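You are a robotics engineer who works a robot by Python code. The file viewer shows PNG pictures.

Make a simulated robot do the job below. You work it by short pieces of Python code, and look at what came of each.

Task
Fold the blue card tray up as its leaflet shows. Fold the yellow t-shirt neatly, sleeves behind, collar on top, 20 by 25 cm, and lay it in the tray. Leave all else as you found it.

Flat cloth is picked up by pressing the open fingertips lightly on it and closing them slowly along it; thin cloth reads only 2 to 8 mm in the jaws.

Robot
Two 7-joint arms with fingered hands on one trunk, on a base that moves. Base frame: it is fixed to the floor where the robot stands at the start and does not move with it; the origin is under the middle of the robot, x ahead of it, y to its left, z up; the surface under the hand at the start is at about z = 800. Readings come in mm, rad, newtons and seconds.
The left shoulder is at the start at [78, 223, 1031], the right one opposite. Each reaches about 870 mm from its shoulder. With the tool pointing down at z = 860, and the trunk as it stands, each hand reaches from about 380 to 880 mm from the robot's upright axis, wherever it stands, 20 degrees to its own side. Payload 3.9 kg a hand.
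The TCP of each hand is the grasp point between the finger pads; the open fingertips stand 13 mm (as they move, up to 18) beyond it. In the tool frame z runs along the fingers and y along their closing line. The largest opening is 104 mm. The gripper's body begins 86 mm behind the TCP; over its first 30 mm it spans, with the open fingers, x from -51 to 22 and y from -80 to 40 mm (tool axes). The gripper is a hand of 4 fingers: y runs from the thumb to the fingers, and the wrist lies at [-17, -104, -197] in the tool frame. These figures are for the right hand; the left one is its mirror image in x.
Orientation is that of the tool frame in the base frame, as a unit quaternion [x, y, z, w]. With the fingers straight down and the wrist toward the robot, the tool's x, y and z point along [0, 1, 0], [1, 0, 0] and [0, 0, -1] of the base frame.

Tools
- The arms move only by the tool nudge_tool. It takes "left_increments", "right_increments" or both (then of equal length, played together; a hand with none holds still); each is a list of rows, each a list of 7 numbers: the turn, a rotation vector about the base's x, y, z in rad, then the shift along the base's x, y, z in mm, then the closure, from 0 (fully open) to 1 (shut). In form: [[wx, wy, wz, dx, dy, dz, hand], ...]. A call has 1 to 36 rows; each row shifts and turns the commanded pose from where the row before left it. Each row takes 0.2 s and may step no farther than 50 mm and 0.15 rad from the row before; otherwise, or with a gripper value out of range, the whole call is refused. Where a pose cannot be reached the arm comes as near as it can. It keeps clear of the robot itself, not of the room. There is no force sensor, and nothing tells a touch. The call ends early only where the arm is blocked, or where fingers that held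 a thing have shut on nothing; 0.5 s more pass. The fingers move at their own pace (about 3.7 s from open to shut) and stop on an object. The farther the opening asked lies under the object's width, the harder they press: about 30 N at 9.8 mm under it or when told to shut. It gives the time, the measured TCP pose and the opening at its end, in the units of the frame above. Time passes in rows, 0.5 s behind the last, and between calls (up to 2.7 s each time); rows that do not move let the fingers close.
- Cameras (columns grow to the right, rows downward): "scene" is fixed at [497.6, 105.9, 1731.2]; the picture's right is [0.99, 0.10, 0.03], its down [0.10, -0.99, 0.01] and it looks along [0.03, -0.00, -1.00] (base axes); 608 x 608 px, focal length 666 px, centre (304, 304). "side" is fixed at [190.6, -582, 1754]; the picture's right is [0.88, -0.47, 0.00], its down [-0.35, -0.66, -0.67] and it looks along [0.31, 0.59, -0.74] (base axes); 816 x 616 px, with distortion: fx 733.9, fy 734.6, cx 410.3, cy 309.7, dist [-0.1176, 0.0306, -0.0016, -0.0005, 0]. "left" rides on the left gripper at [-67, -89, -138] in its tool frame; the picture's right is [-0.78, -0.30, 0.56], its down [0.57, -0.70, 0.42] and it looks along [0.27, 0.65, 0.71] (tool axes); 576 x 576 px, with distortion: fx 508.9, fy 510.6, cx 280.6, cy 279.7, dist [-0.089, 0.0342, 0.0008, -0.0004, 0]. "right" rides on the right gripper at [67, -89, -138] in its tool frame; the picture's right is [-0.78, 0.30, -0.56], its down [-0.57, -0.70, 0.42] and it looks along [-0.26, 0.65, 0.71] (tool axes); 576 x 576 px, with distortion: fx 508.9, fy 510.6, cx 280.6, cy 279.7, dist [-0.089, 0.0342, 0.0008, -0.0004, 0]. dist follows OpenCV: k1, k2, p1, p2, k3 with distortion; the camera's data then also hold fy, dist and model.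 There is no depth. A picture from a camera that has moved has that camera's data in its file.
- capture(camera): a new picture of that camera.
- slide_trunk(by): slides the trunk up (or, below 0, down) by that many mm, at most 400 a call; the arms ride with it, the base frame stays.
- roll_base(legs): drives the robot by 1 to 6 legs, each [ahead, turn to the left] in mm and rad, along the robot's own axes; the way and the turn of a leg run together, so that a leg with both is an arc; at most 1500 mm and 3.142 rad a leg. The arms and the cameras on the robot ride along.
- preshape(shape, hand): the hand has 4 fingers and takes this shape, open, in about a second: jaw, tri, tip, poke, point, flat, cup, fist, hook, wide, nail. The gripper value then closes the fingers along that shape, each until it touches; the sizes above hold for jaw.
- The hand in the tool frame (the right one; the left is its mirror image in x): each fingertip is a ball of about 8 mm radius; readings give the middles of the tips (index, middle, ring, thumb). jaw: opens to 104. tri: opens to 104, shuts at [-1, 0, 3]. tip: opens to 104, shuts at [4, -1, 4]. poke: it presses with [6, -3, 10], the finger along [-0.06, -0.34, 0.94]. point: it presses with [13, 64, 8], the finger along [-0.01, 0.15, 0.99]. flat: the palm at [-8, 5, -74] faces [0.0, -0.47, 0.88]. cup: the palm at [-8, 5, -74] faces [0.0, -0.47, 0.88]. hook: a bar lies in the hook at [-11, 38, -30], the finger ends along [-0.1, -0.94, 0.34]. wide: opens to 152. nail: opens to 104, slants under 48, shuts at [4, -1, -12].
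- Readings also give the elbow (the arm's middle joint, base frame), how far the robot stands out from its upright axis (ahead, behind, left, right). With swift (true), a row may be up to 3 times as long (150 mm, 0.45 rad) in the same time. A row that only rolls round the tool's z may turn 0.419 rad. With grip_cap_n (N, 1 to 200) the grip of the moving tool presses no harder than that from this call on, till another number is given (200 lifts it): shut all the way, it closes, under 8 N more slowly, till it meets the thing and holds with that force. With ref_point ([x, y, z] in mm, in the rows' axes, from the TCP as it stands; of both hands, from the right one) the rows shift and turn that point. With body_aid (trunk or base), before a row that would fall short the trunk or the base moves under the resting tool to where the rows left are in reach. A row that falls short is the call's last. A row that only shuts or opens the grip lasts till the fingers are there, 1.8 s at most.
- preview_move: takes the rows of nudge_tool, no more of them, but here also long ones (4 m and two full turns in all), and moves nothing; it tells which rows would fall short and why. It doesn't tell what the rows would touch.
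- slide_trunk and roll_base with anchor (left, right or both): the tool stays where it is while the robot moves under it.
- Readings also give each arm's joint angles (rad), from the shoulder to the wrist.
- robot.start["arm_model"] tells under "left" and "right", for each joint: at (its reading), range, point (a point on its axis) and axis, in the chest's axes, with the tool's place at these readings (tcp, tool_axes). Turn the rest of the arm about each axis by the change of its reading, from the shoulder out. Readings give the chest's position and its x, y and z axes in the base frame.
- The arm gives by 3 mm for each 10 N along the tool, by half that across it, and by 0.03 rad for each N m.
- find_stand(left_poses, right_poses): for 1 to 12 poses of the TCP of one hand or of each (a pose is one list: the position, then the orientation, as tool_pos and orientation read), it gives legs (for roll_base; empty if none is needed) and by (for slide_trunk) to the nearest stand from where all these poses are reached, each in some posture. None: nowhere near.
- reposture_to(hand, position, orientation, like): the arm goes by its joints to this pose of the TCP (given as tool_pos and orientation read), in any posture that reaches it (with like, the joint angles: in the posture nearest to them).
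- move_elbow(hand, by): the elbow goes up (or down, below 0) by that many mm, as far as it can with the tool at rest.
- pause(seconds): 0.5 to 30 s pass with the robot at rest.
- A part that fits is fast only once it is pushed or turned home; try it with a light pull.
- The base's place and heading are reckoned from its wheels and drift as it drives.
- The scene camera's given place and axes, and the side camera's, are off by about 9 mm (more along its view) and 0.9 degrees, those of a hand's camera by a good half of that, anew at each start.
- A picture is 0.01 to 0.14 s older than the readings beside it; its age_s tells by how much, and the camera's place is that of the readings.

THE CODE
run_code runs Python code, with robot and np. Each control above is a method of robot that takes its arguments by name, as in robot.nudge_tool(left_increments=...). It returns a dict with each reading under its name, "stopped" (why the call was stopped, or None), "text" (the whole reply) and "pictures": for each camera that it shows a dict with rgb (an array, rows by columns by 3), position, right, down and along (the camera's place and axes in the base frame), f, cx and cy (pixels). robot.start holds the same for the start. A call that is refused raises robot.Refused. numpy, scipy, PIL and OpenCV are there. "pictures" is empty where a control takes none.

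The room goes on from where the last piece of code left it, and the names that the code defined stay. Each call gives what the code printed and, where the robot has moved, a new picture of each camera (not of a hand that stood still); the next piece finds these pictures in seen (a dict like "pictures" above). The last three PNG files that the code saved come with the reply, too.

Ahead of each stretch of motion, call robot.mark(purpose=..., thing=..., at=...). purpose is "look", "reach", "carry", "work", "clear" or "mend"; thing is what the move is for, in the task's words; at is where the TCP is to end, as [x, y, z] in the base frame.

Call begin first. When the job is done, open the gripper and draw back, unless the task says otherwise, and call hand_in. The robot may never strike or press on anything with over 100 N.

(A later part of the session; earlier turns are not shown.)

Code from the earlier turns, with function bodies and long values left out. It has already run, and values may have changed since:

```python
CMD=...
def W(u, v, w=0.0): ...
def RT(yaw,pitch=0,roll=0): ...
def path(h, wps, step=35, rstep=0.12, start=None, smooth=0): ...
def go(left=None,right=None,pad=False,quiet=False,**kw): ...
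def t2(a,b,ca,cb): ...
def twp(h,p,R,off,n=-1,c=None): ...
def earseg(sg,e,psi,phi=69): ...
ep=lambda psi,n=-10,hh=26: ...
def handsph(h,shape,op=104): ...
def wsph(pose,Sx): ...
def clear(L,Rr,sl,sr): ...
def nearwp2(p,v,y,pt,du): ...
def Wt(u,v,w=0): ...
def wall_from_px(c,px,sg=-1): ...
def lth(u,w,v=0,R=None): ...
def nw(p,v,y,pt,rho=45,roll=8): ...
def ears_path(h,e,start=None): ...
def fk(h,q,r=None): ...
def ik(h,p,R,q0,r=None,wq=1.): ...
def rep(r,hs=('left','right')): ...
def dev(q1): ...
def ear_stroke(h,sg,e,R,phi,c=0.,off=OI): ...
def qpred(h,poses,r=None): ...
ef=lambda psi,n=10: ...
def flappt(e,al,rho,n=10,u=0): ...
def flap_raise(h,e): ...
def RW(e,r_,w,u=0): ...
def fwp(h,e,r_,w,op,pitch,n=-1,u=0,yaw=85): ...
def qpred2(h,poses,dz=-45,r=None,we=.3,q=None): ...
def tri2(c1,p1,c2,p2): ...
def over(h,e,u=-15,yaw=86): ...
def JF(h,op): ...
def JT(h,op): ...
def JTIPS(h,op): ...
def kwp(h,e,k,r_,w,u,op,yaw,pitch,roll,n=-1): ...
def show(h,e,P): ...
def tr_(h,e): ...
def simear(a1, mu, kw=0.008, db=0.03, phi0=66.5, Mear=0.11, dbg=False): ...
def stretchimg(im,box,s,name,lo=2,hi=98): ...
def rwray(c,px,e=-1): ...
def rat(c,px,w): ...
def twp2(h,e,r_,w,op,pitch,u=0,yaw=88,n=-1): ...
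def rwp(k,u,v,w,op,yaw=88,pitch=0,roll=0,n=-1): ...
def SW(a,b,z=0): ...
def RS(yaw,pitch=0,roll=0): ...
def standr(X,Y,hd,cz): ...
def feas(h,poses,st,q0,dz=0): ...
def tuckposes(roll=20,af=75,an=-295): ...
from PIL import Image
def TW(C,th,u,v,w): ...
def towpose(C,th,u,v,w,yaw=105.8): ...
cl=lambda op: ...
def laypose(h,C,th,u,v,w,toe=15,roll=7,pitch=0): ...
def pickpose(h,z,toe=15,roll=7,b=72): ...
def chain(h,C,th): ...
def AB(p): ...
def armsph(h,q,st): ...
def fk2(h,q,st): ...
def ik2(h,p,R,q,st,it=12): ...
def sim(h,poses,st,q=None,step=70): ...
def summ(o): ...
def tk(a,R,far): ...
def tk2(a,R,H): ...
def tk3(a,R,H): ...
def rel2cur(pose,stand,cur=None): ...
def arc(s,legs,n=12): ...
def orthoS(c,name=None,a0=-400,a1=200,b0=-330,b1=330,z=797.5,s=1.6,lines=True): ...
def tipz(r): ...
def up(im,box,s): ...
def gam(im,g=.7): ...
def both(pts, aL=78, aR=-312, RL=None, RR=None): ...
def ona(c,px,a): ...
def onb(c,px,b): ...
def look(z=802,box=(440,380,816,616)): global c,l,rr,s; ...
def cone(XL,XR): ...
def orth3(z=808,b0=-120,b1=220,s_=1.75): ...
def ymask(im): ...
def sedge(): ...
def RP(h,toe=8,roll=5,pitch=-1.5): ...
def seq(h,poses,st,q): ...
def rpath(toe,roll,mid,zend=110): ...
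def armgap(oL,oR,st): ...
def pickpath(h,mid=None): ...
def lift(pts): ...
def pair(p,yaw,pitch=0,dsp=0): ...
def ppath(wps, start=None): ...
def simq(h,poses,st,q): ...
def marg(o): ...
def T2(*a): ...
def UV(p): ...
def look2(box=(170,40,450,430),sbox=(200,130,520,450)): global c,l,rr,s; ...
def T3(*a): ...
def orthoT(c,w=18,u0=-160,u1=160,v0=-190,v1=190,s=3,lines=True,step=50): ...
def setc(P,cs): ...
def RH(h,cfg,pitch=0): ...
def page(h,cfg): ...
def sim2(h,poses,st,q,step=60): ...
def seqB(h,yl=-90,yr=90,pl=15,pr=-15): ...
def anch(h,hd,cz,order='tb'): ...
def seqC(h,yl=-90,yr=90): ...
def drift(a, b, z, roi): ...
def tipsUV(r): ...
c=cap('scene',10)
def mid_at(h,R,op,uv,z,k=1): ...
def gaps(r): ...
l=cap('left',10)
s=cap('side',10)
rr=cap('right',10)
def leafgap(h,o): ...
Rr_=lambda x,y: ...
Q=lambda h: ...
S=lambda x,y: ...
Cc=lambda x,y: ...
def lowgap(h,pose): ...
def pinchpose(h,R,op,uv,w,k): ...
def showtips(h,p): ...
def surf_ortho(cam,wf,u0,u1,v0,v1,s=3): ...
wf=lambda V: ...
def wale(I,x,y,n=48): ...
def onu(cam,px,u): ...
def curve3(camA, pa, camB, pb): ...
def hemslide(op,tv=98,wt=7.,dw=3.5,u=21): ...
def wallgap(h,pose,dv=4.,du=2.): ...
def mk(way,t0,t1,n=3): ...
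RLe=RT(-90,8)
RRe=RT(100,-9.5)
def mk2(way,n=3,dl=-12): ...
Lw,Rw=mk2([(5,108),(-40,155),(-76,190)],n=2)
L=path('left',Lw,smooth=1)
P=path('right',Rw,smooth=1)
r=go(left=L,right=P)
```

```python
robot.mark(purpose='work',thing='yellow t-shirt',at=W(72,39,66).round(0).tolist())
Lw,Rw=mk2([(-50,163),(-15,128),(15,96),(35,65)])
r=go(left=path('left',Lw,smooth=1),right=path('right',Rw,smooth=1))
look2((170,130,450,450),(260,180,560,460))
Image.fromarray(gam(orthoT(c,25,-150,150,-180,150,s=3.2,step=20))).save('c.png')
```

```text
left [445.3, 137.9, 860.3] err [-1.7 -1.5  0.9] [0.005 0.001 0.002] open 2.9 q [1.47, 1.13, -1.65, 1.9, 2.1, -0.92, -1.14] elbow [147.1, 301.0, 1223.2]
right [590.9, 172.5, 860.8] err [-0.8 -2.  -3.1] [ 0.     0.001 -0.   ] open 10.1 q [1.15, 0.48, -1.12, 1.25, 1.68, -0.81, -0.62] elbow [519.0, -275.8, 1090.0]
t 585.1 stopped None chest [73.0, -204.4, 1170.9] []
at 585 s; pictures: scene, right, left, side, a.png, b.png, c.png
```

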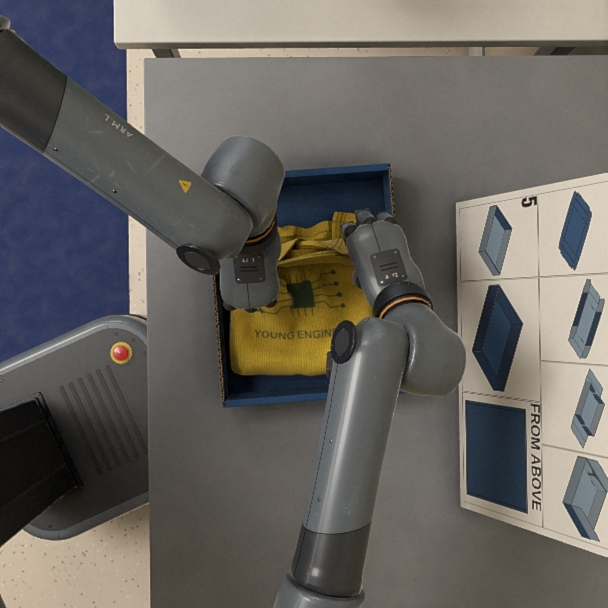

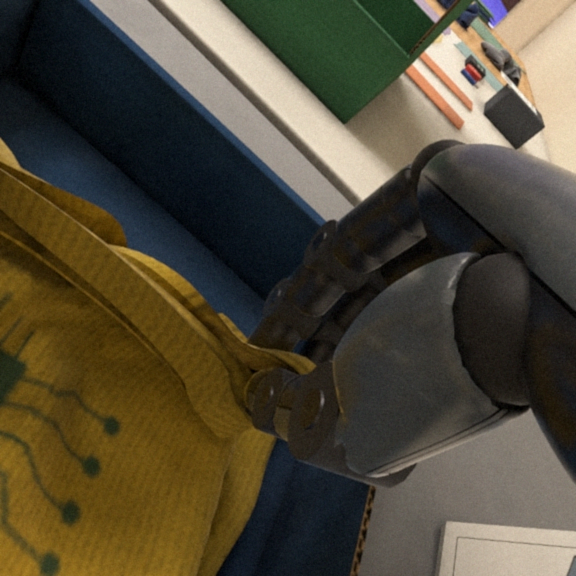

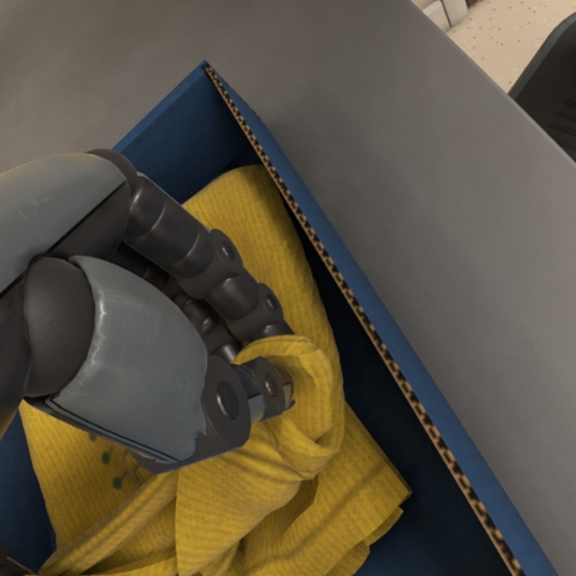

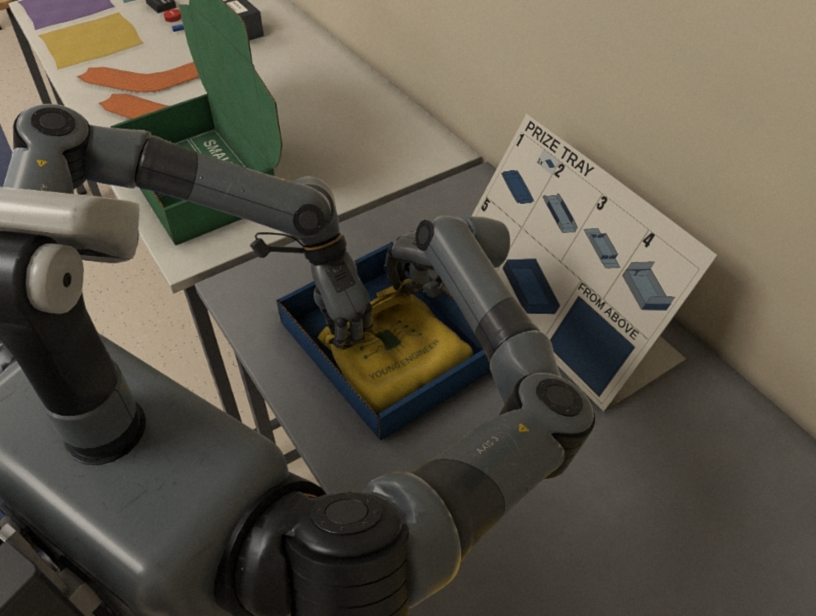

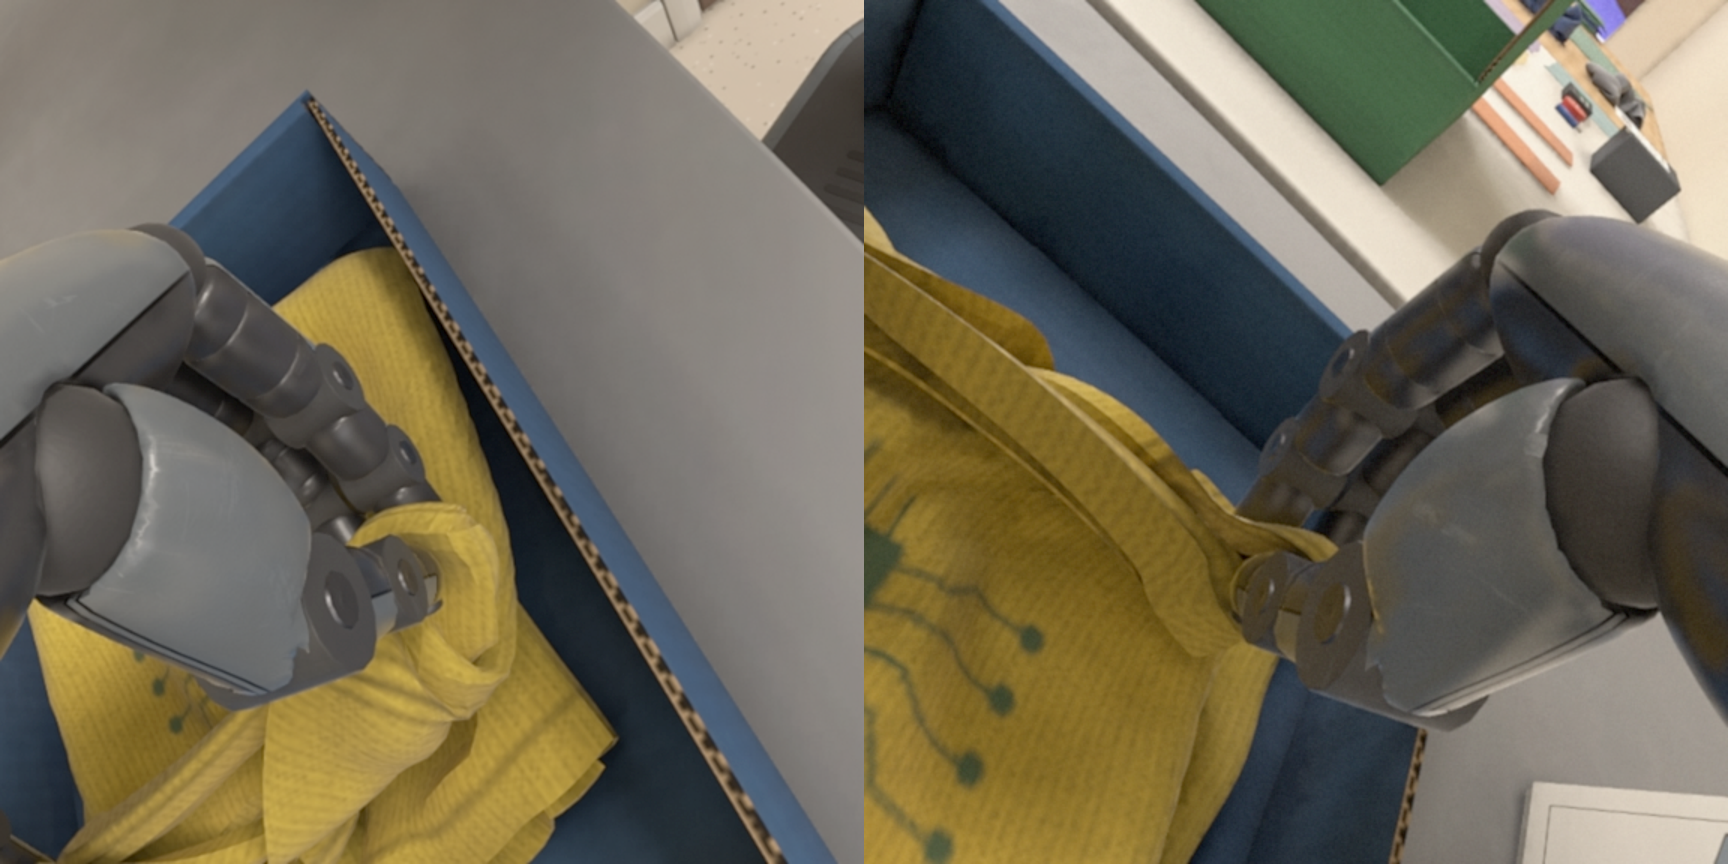

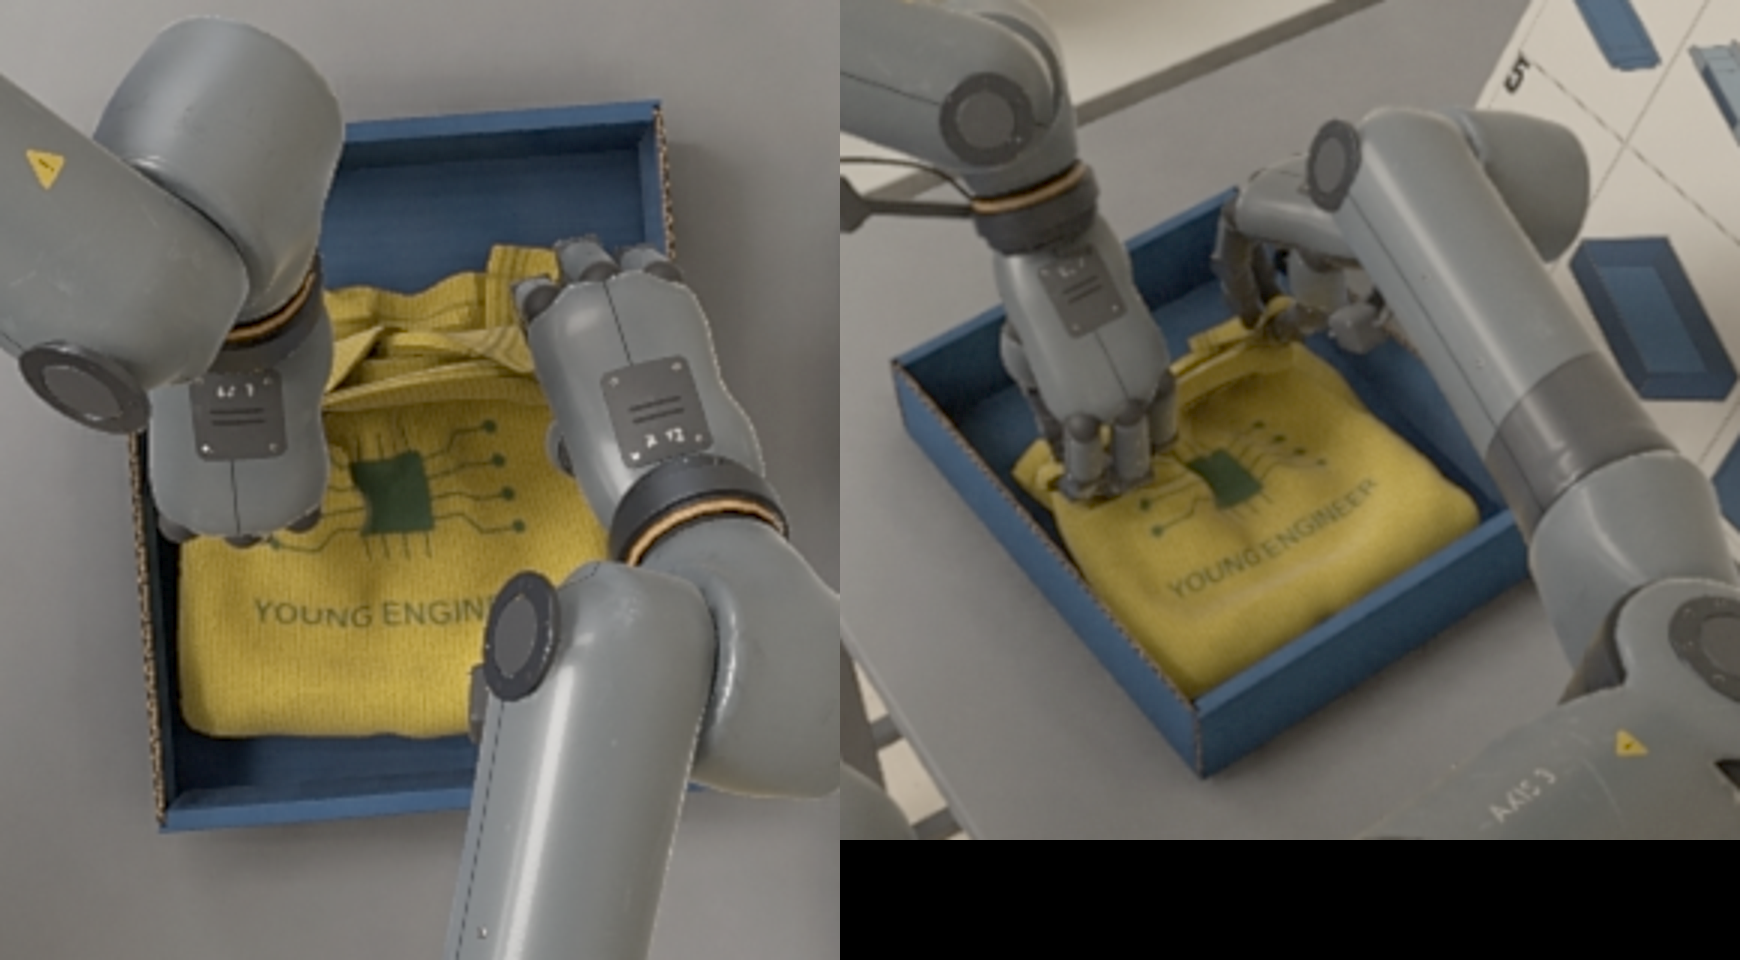

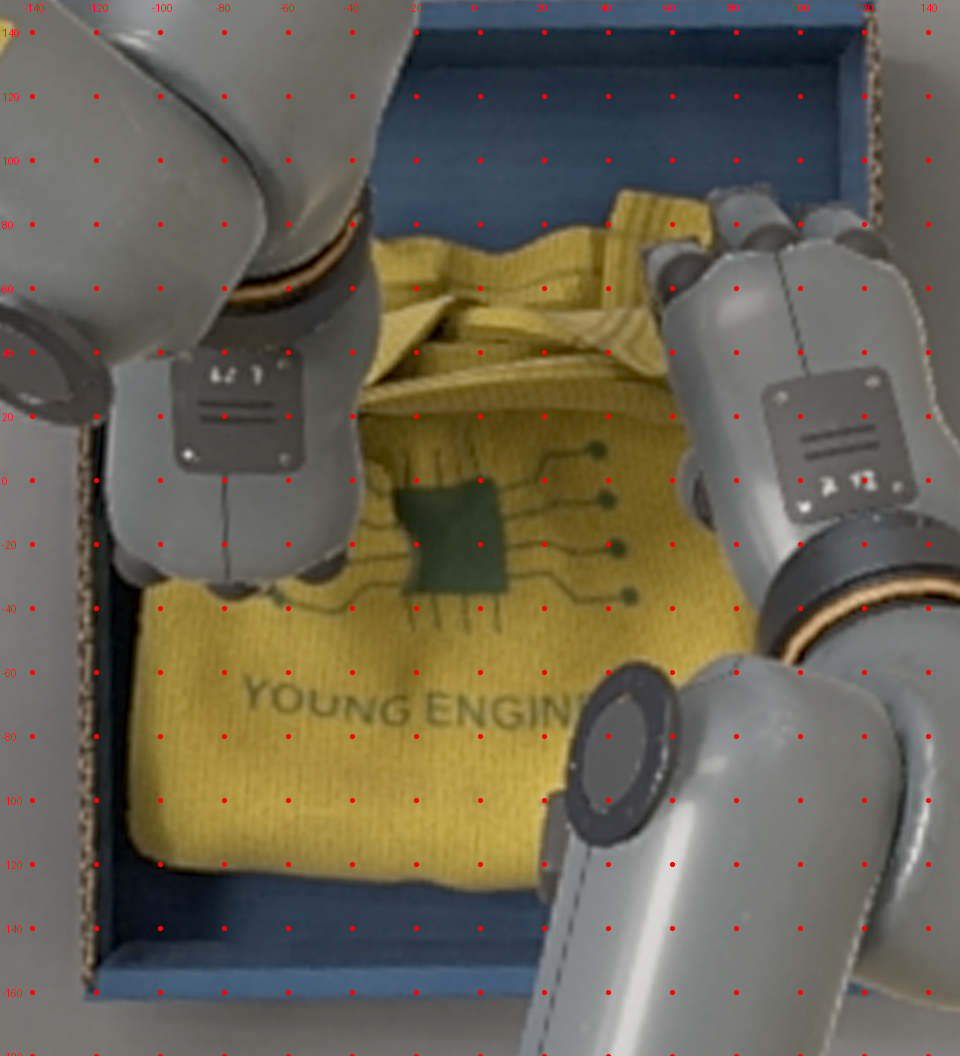

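```python
Image.fromarray(gam(up(rr['rgb'],(0,130,380,510),3.6),.55)).save('a.png')
Image.fromarray(gam(up(l['rgb'],(0,300,400,576),3.8),.8)).save('b.png')
Image.fromarray(np.hstack([gam(up(s['rgb'],(310,265,480,425),6),.6),gam(orthoT(s,20,-130,130,-160,140,s=3.2,step=20),.6)[:960]])).save('c.png')
for v,w in ((62,42),(75,36),(85,36),(95,40),(105,45),(112,60)):
    for op in (3,22):
        print(v,w,op,'L',wallgap('left',[W(-74,v-12,w-3),RLe,cl(op)]),'R',wallgap('right',[W(73,v+4,w+1.5),RRe,cl(op)]))
showtips('left',CMD['left']);showtips('right',CMD['right'])
```

```text
62 42 3 L [50, 137, 20, 148] R [30, 115, 158, 5]
62 42 22 L [49, 136, 20, 148] R [28, 115, 158, 6]
75 36 3 L [36, 150, 20, 148] R [16, 120, 155, 5]
75 36 22 L [35, 149, 20, 148] R [14, 120, 155, 6]
85 36 3 L [27, 160, 20, 148] R [7, 127, 155, 5]
85 36 22 L [26, 159, 20, 148] R [5, 127, 155, 6]
95 40 3 L [19, 170, 20, 148] R [0, 137, 157, 5]
95 40 22 L [17, 169, 20, 148] R [-3, 137, 157, 6]
105 45 3 L [11, 180, 20, 148] R [-7, 147, 160, 5]
105 45 22 L [8, 179, 20, 148] R [-9, 147, 160, 6]
112 60 3 L [11, 189, 21, 149] R [-3, 163, 165, 5]
112 60 22 L [7, 188, 21, 149] R [-8, 163, 164, 6]
[[-85.0, 16.8, 55.7], [-65.4, 16.1, 57.0], [-43.0, 13.3, 60.4], [-76.0, 30.3, 60.5]]
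[[61.8, 45.1, 62.3], [81.0, 48.8, 63.8], [102.8, 54.3, 67.9], [73.1, 32.6, 62.9]]
at 585 s; pictures: a.png, b.png, c.png
```

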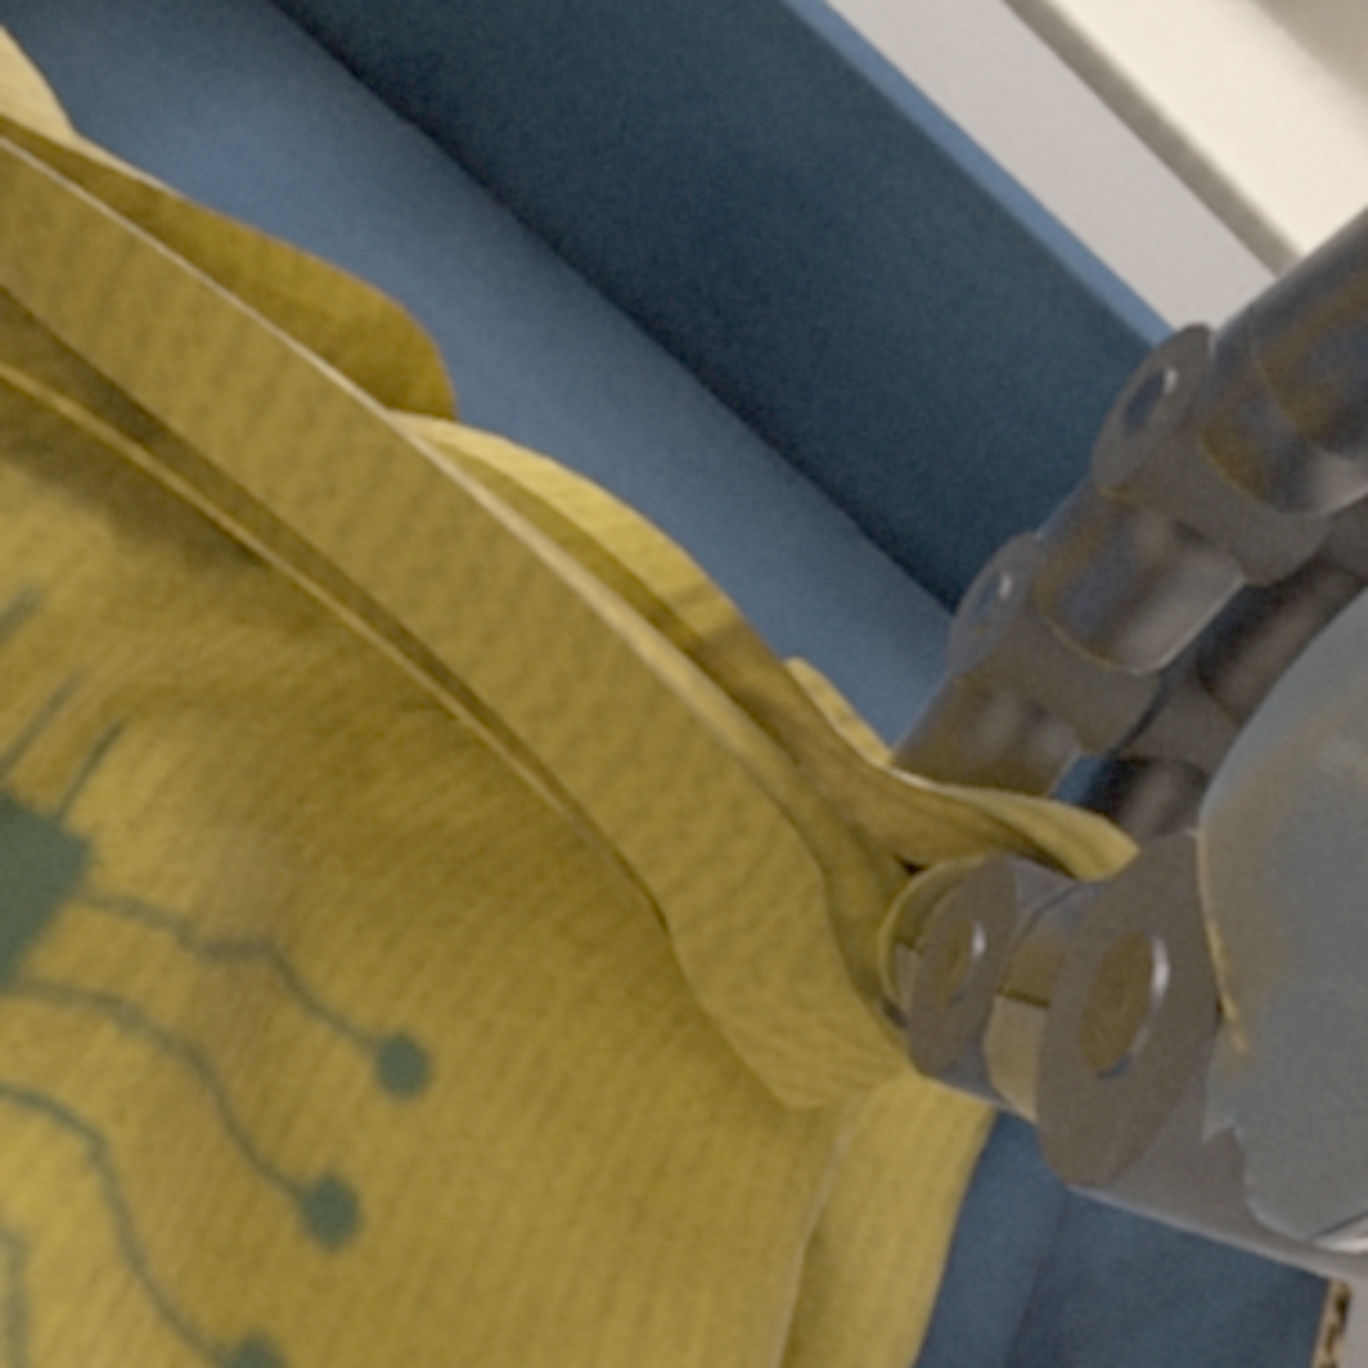

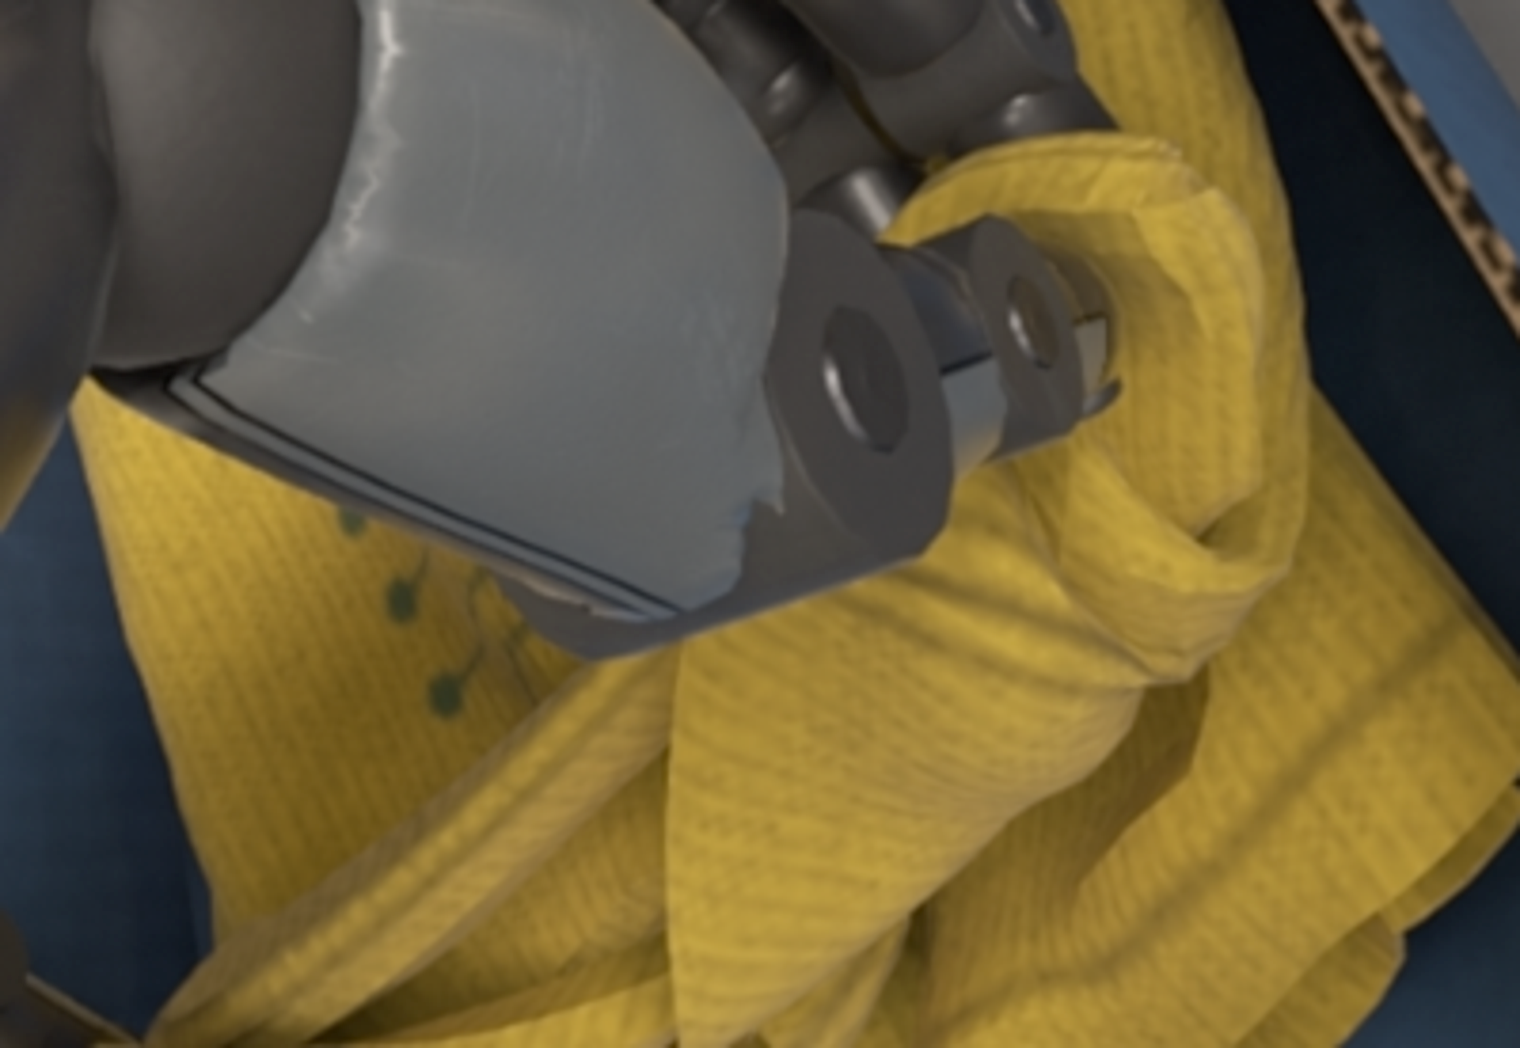

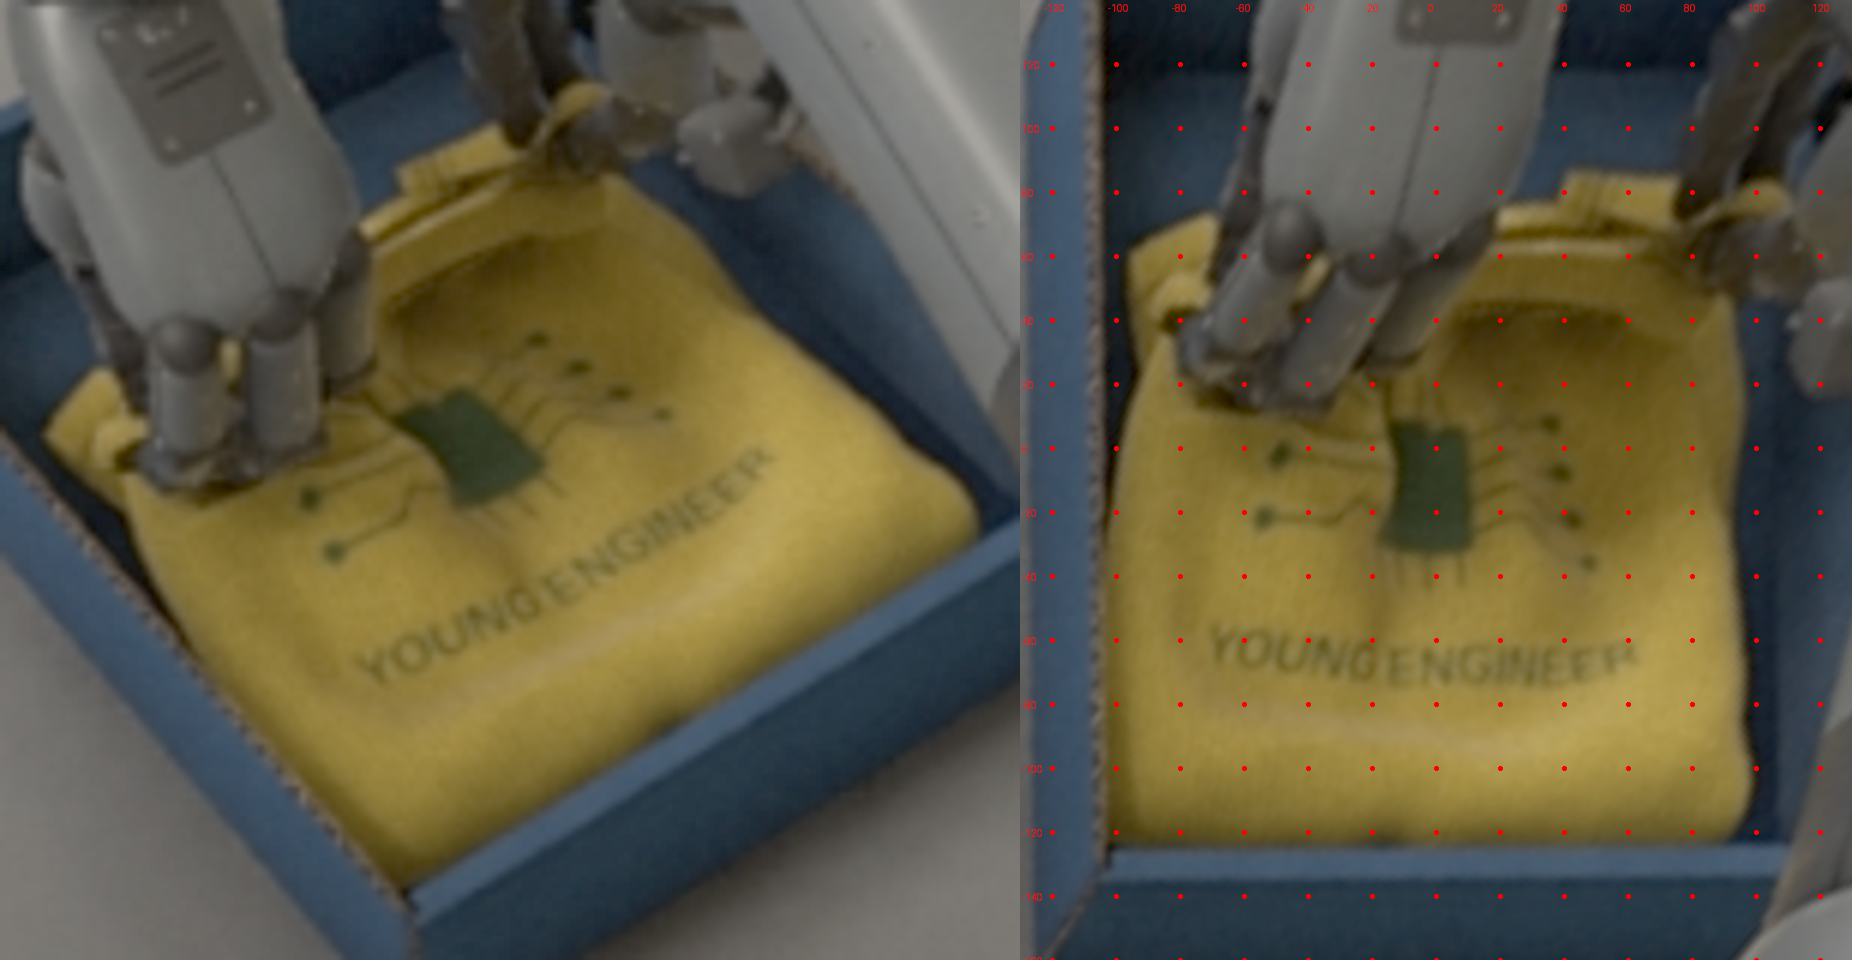

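```python
robot.mark(purpose='work',thing='yellow t-shirt',at=W(73,68,42).round(0).tolist())
Lw=[(W(-77,38,49),RLe,1,-2),(W(-77,52,39),RLe,1,-2)]
Rw=[(W(73,54,53),RRe,1,-2),(W(73,68,42),RRe,1,-2)]
r=go(left=path('left',Lw,smooth=1),right=path('right',Rw,smooth=1))
look2((170,130,450,450),(260,180,560,460))
Image.fromarray(gam(orthoT(c,25,-150,150,-180,150,s=3.2,step=20))).save('c.png')
```

```text
left [440.4, 166.7, 837.6] err [-1.8 -1.3  1.2] [0.005 0.001 0.   ] open 2.9 q [1.41, 1.14, -1.64, 1.84, 2.1, -0.93, -1.24] elbow [141.1, 305.0, 1210.0]
right [587.1, 201.4, 836.8] err [-1.8 -1.9 -2.6] [ 0.     0.001 -0.   ] open 10.1 q [1.17, 0.33, -1.11, 1.06, 1.68, -0.81, -0.71] elbow [501.0, -239.0, 1081.0]
t 586.4 stopped None chest [72.9, -204.3, 1170.9] []
at 586 s; pictures: scene, right, left, side, a.png, b.png, c.png
```

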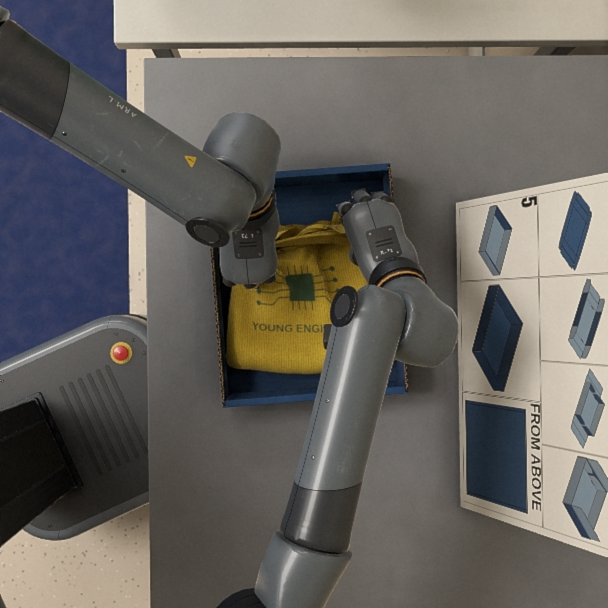

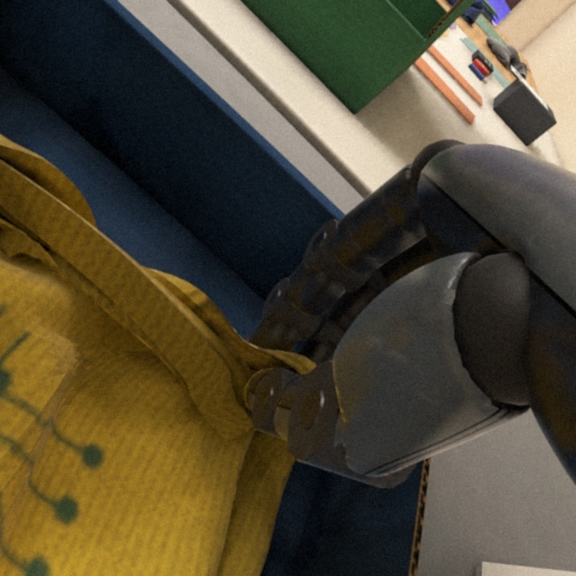

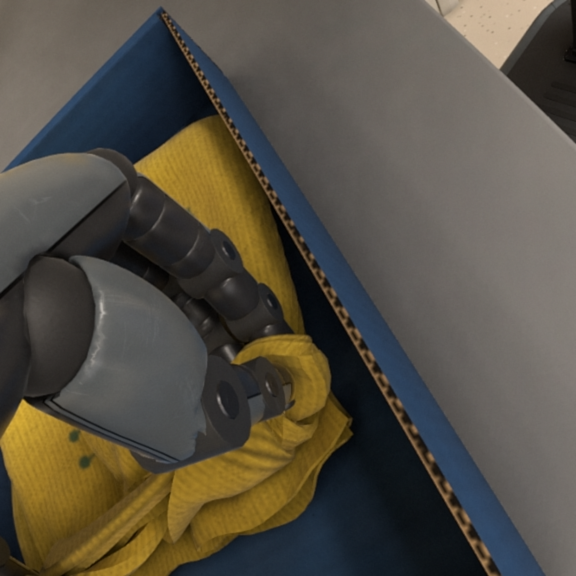

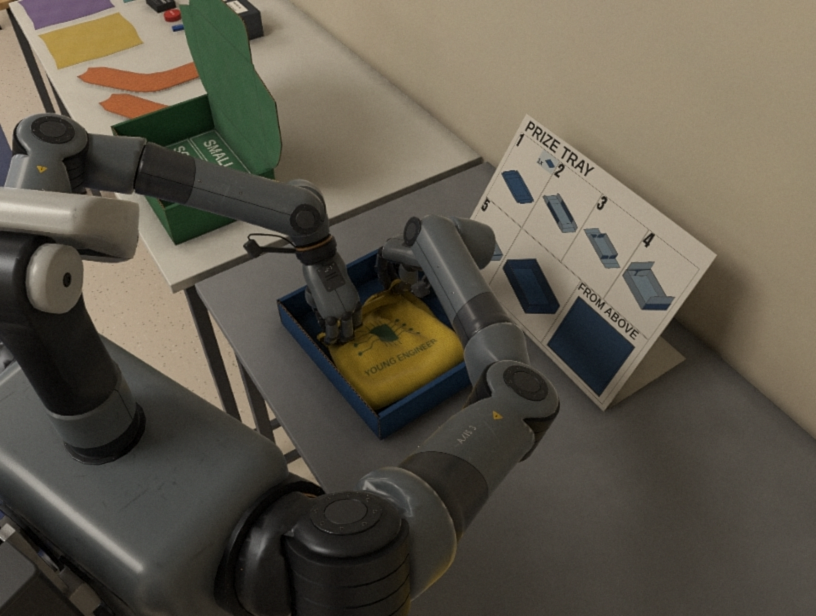

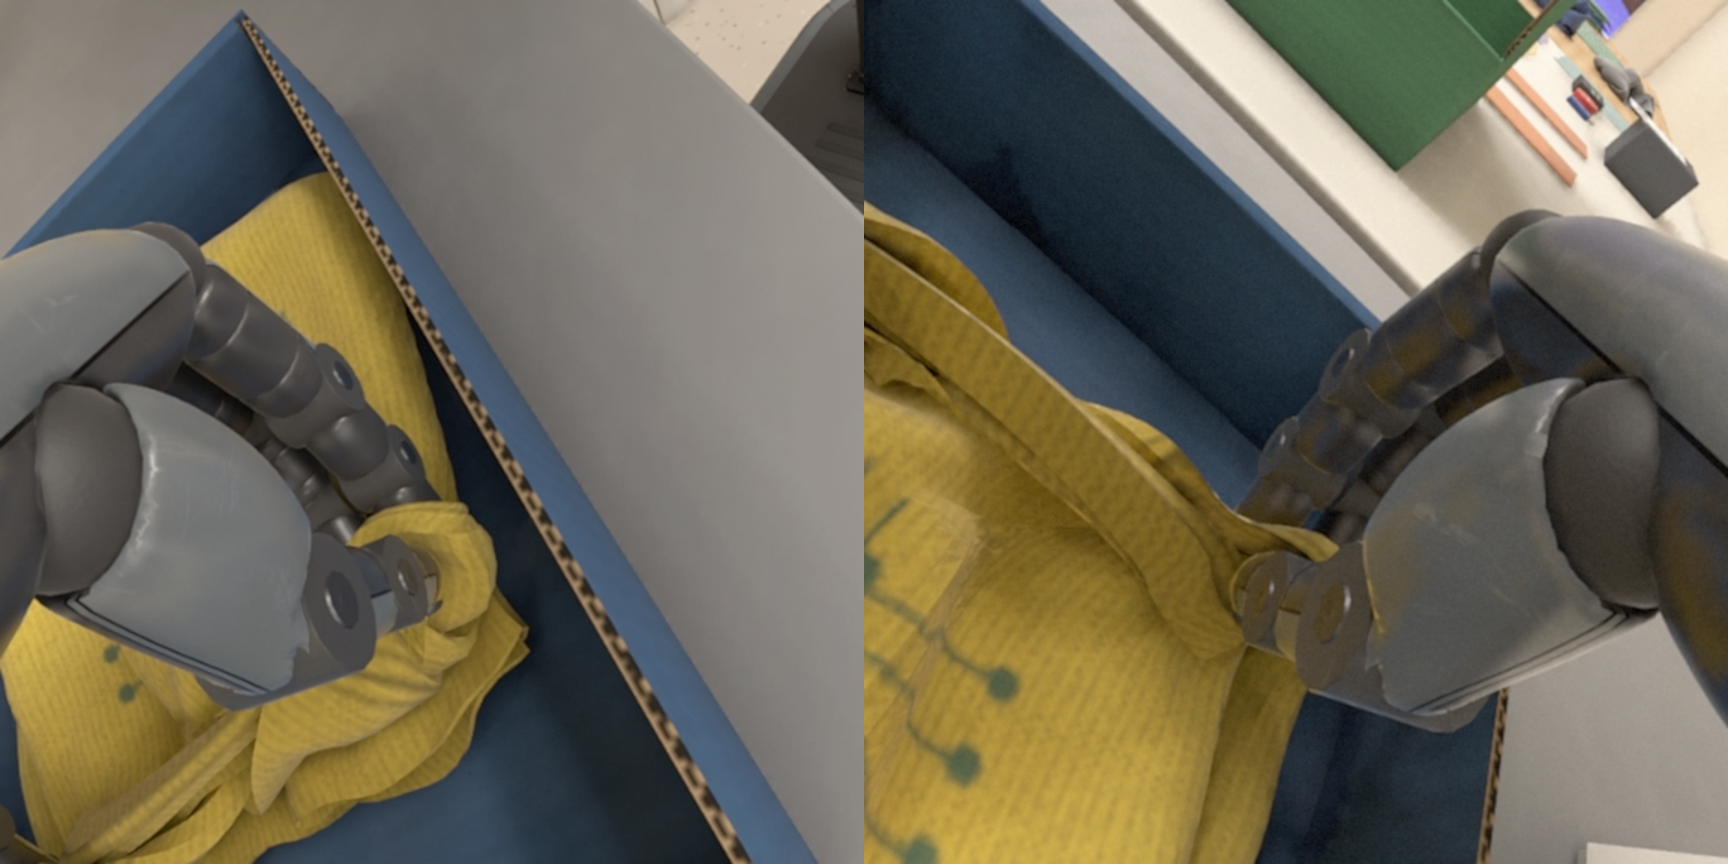

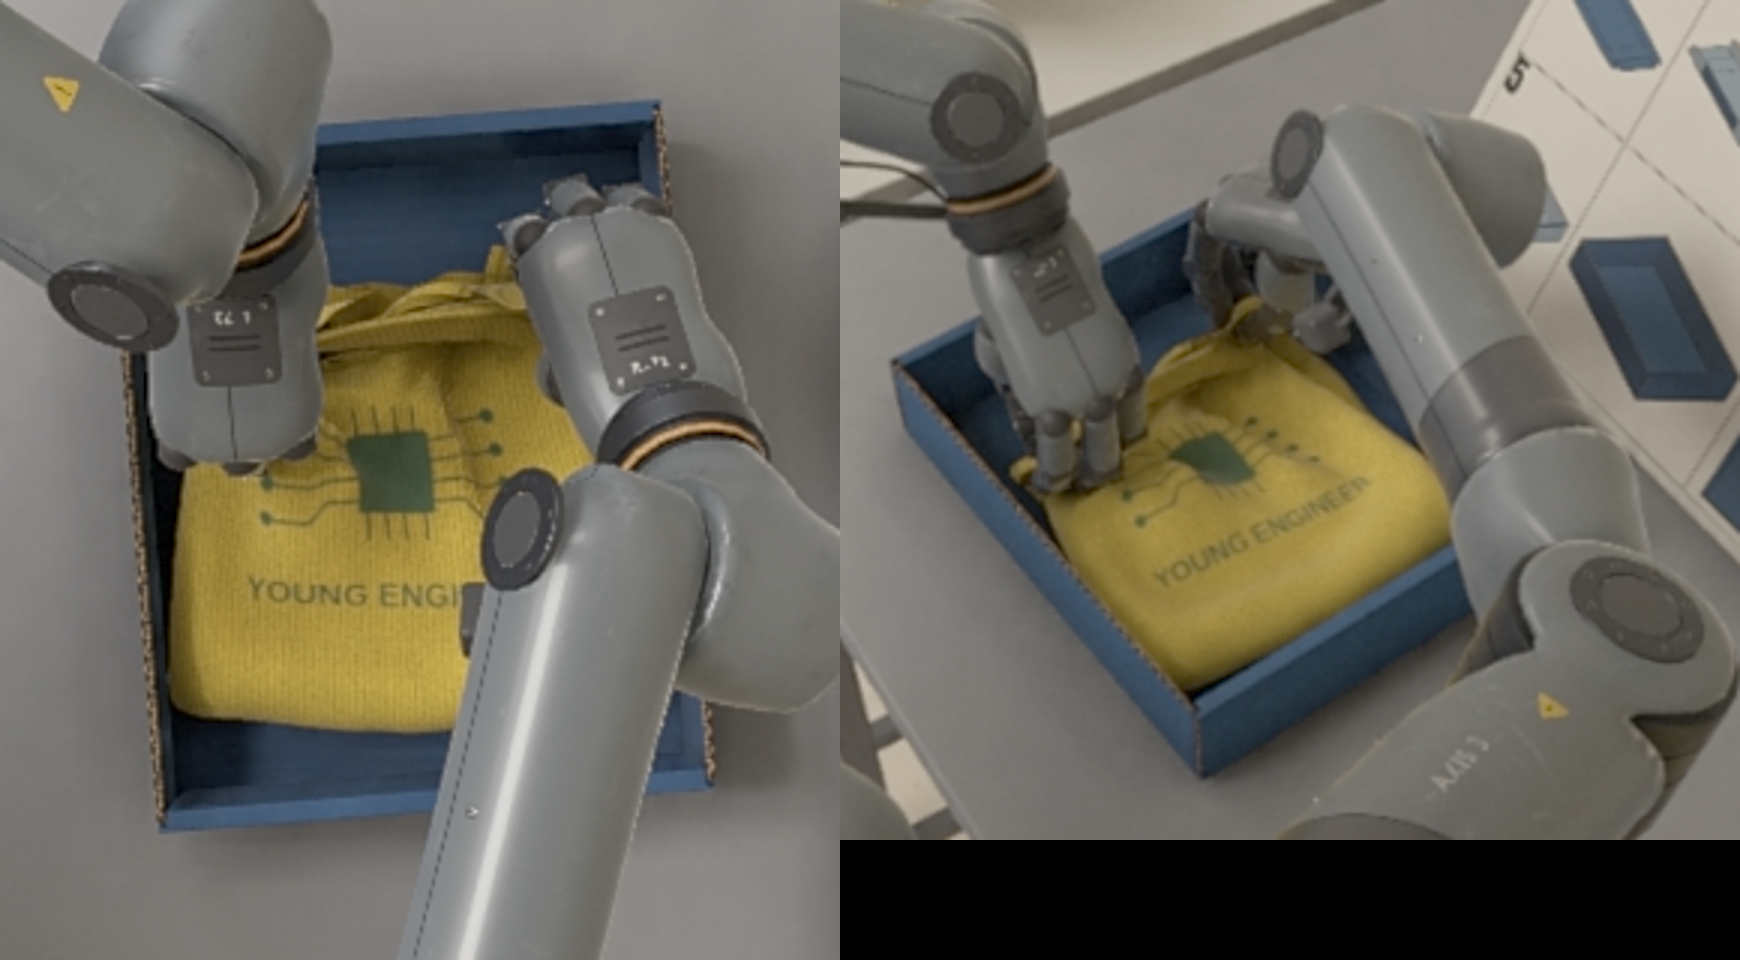

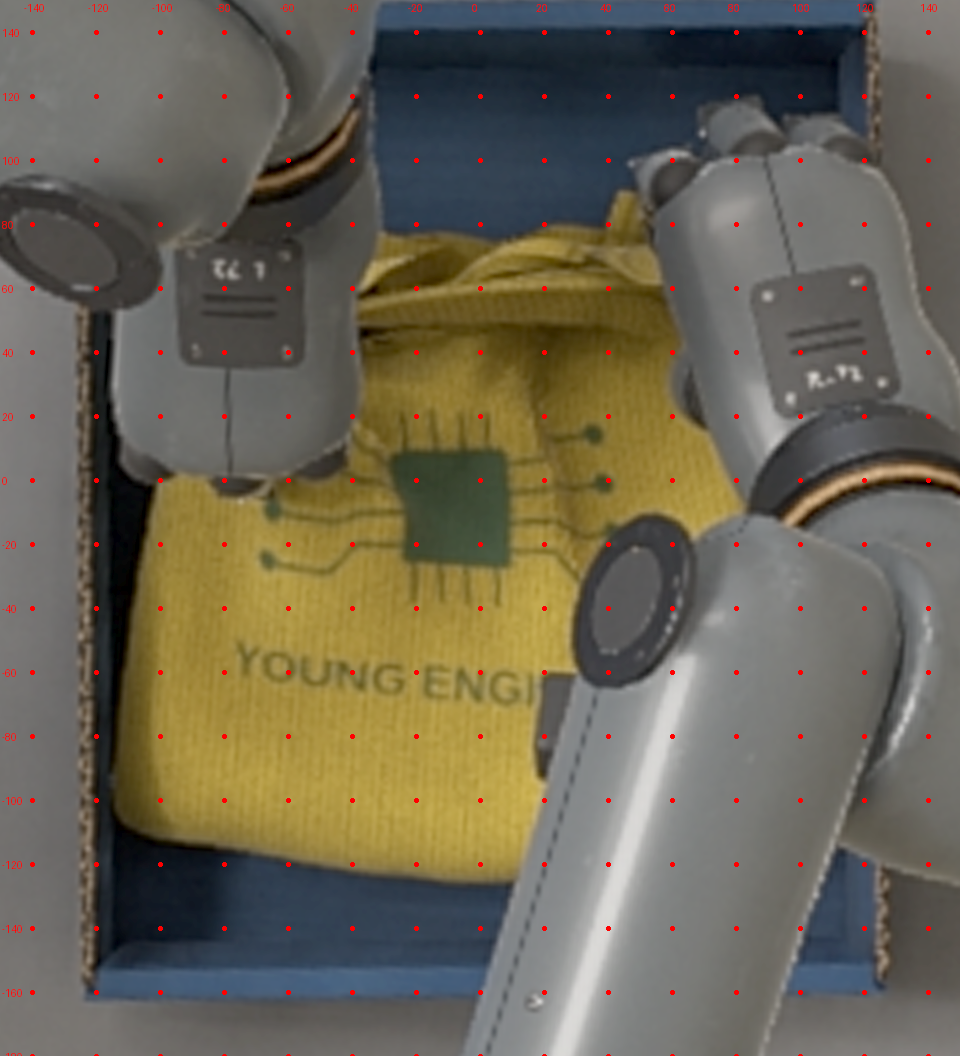

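```python
c0=robot.start['pictures']['scene'];s0=robot.start['pictures']['side']
Image.fromarray(gam(up(c0['rgb'],(0,0,608,608),2))).save('a.png')
Image.fromarray(gam(up(rr['rgb'],(0,130,380,510),3.2),.55)).save('b.png')
Image.fromarray(gam(up(s['rgb'],(300,255,480,425),7),.6)).save('c.png')
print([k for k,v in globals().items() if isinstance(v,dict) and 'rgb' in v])
```

```text
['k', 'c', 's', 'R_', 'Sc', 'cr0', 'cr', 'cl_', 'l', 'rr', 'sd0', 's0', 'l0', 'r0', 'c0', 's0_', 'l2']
at 586 s; pictures: a.png, b.png, c.png
```

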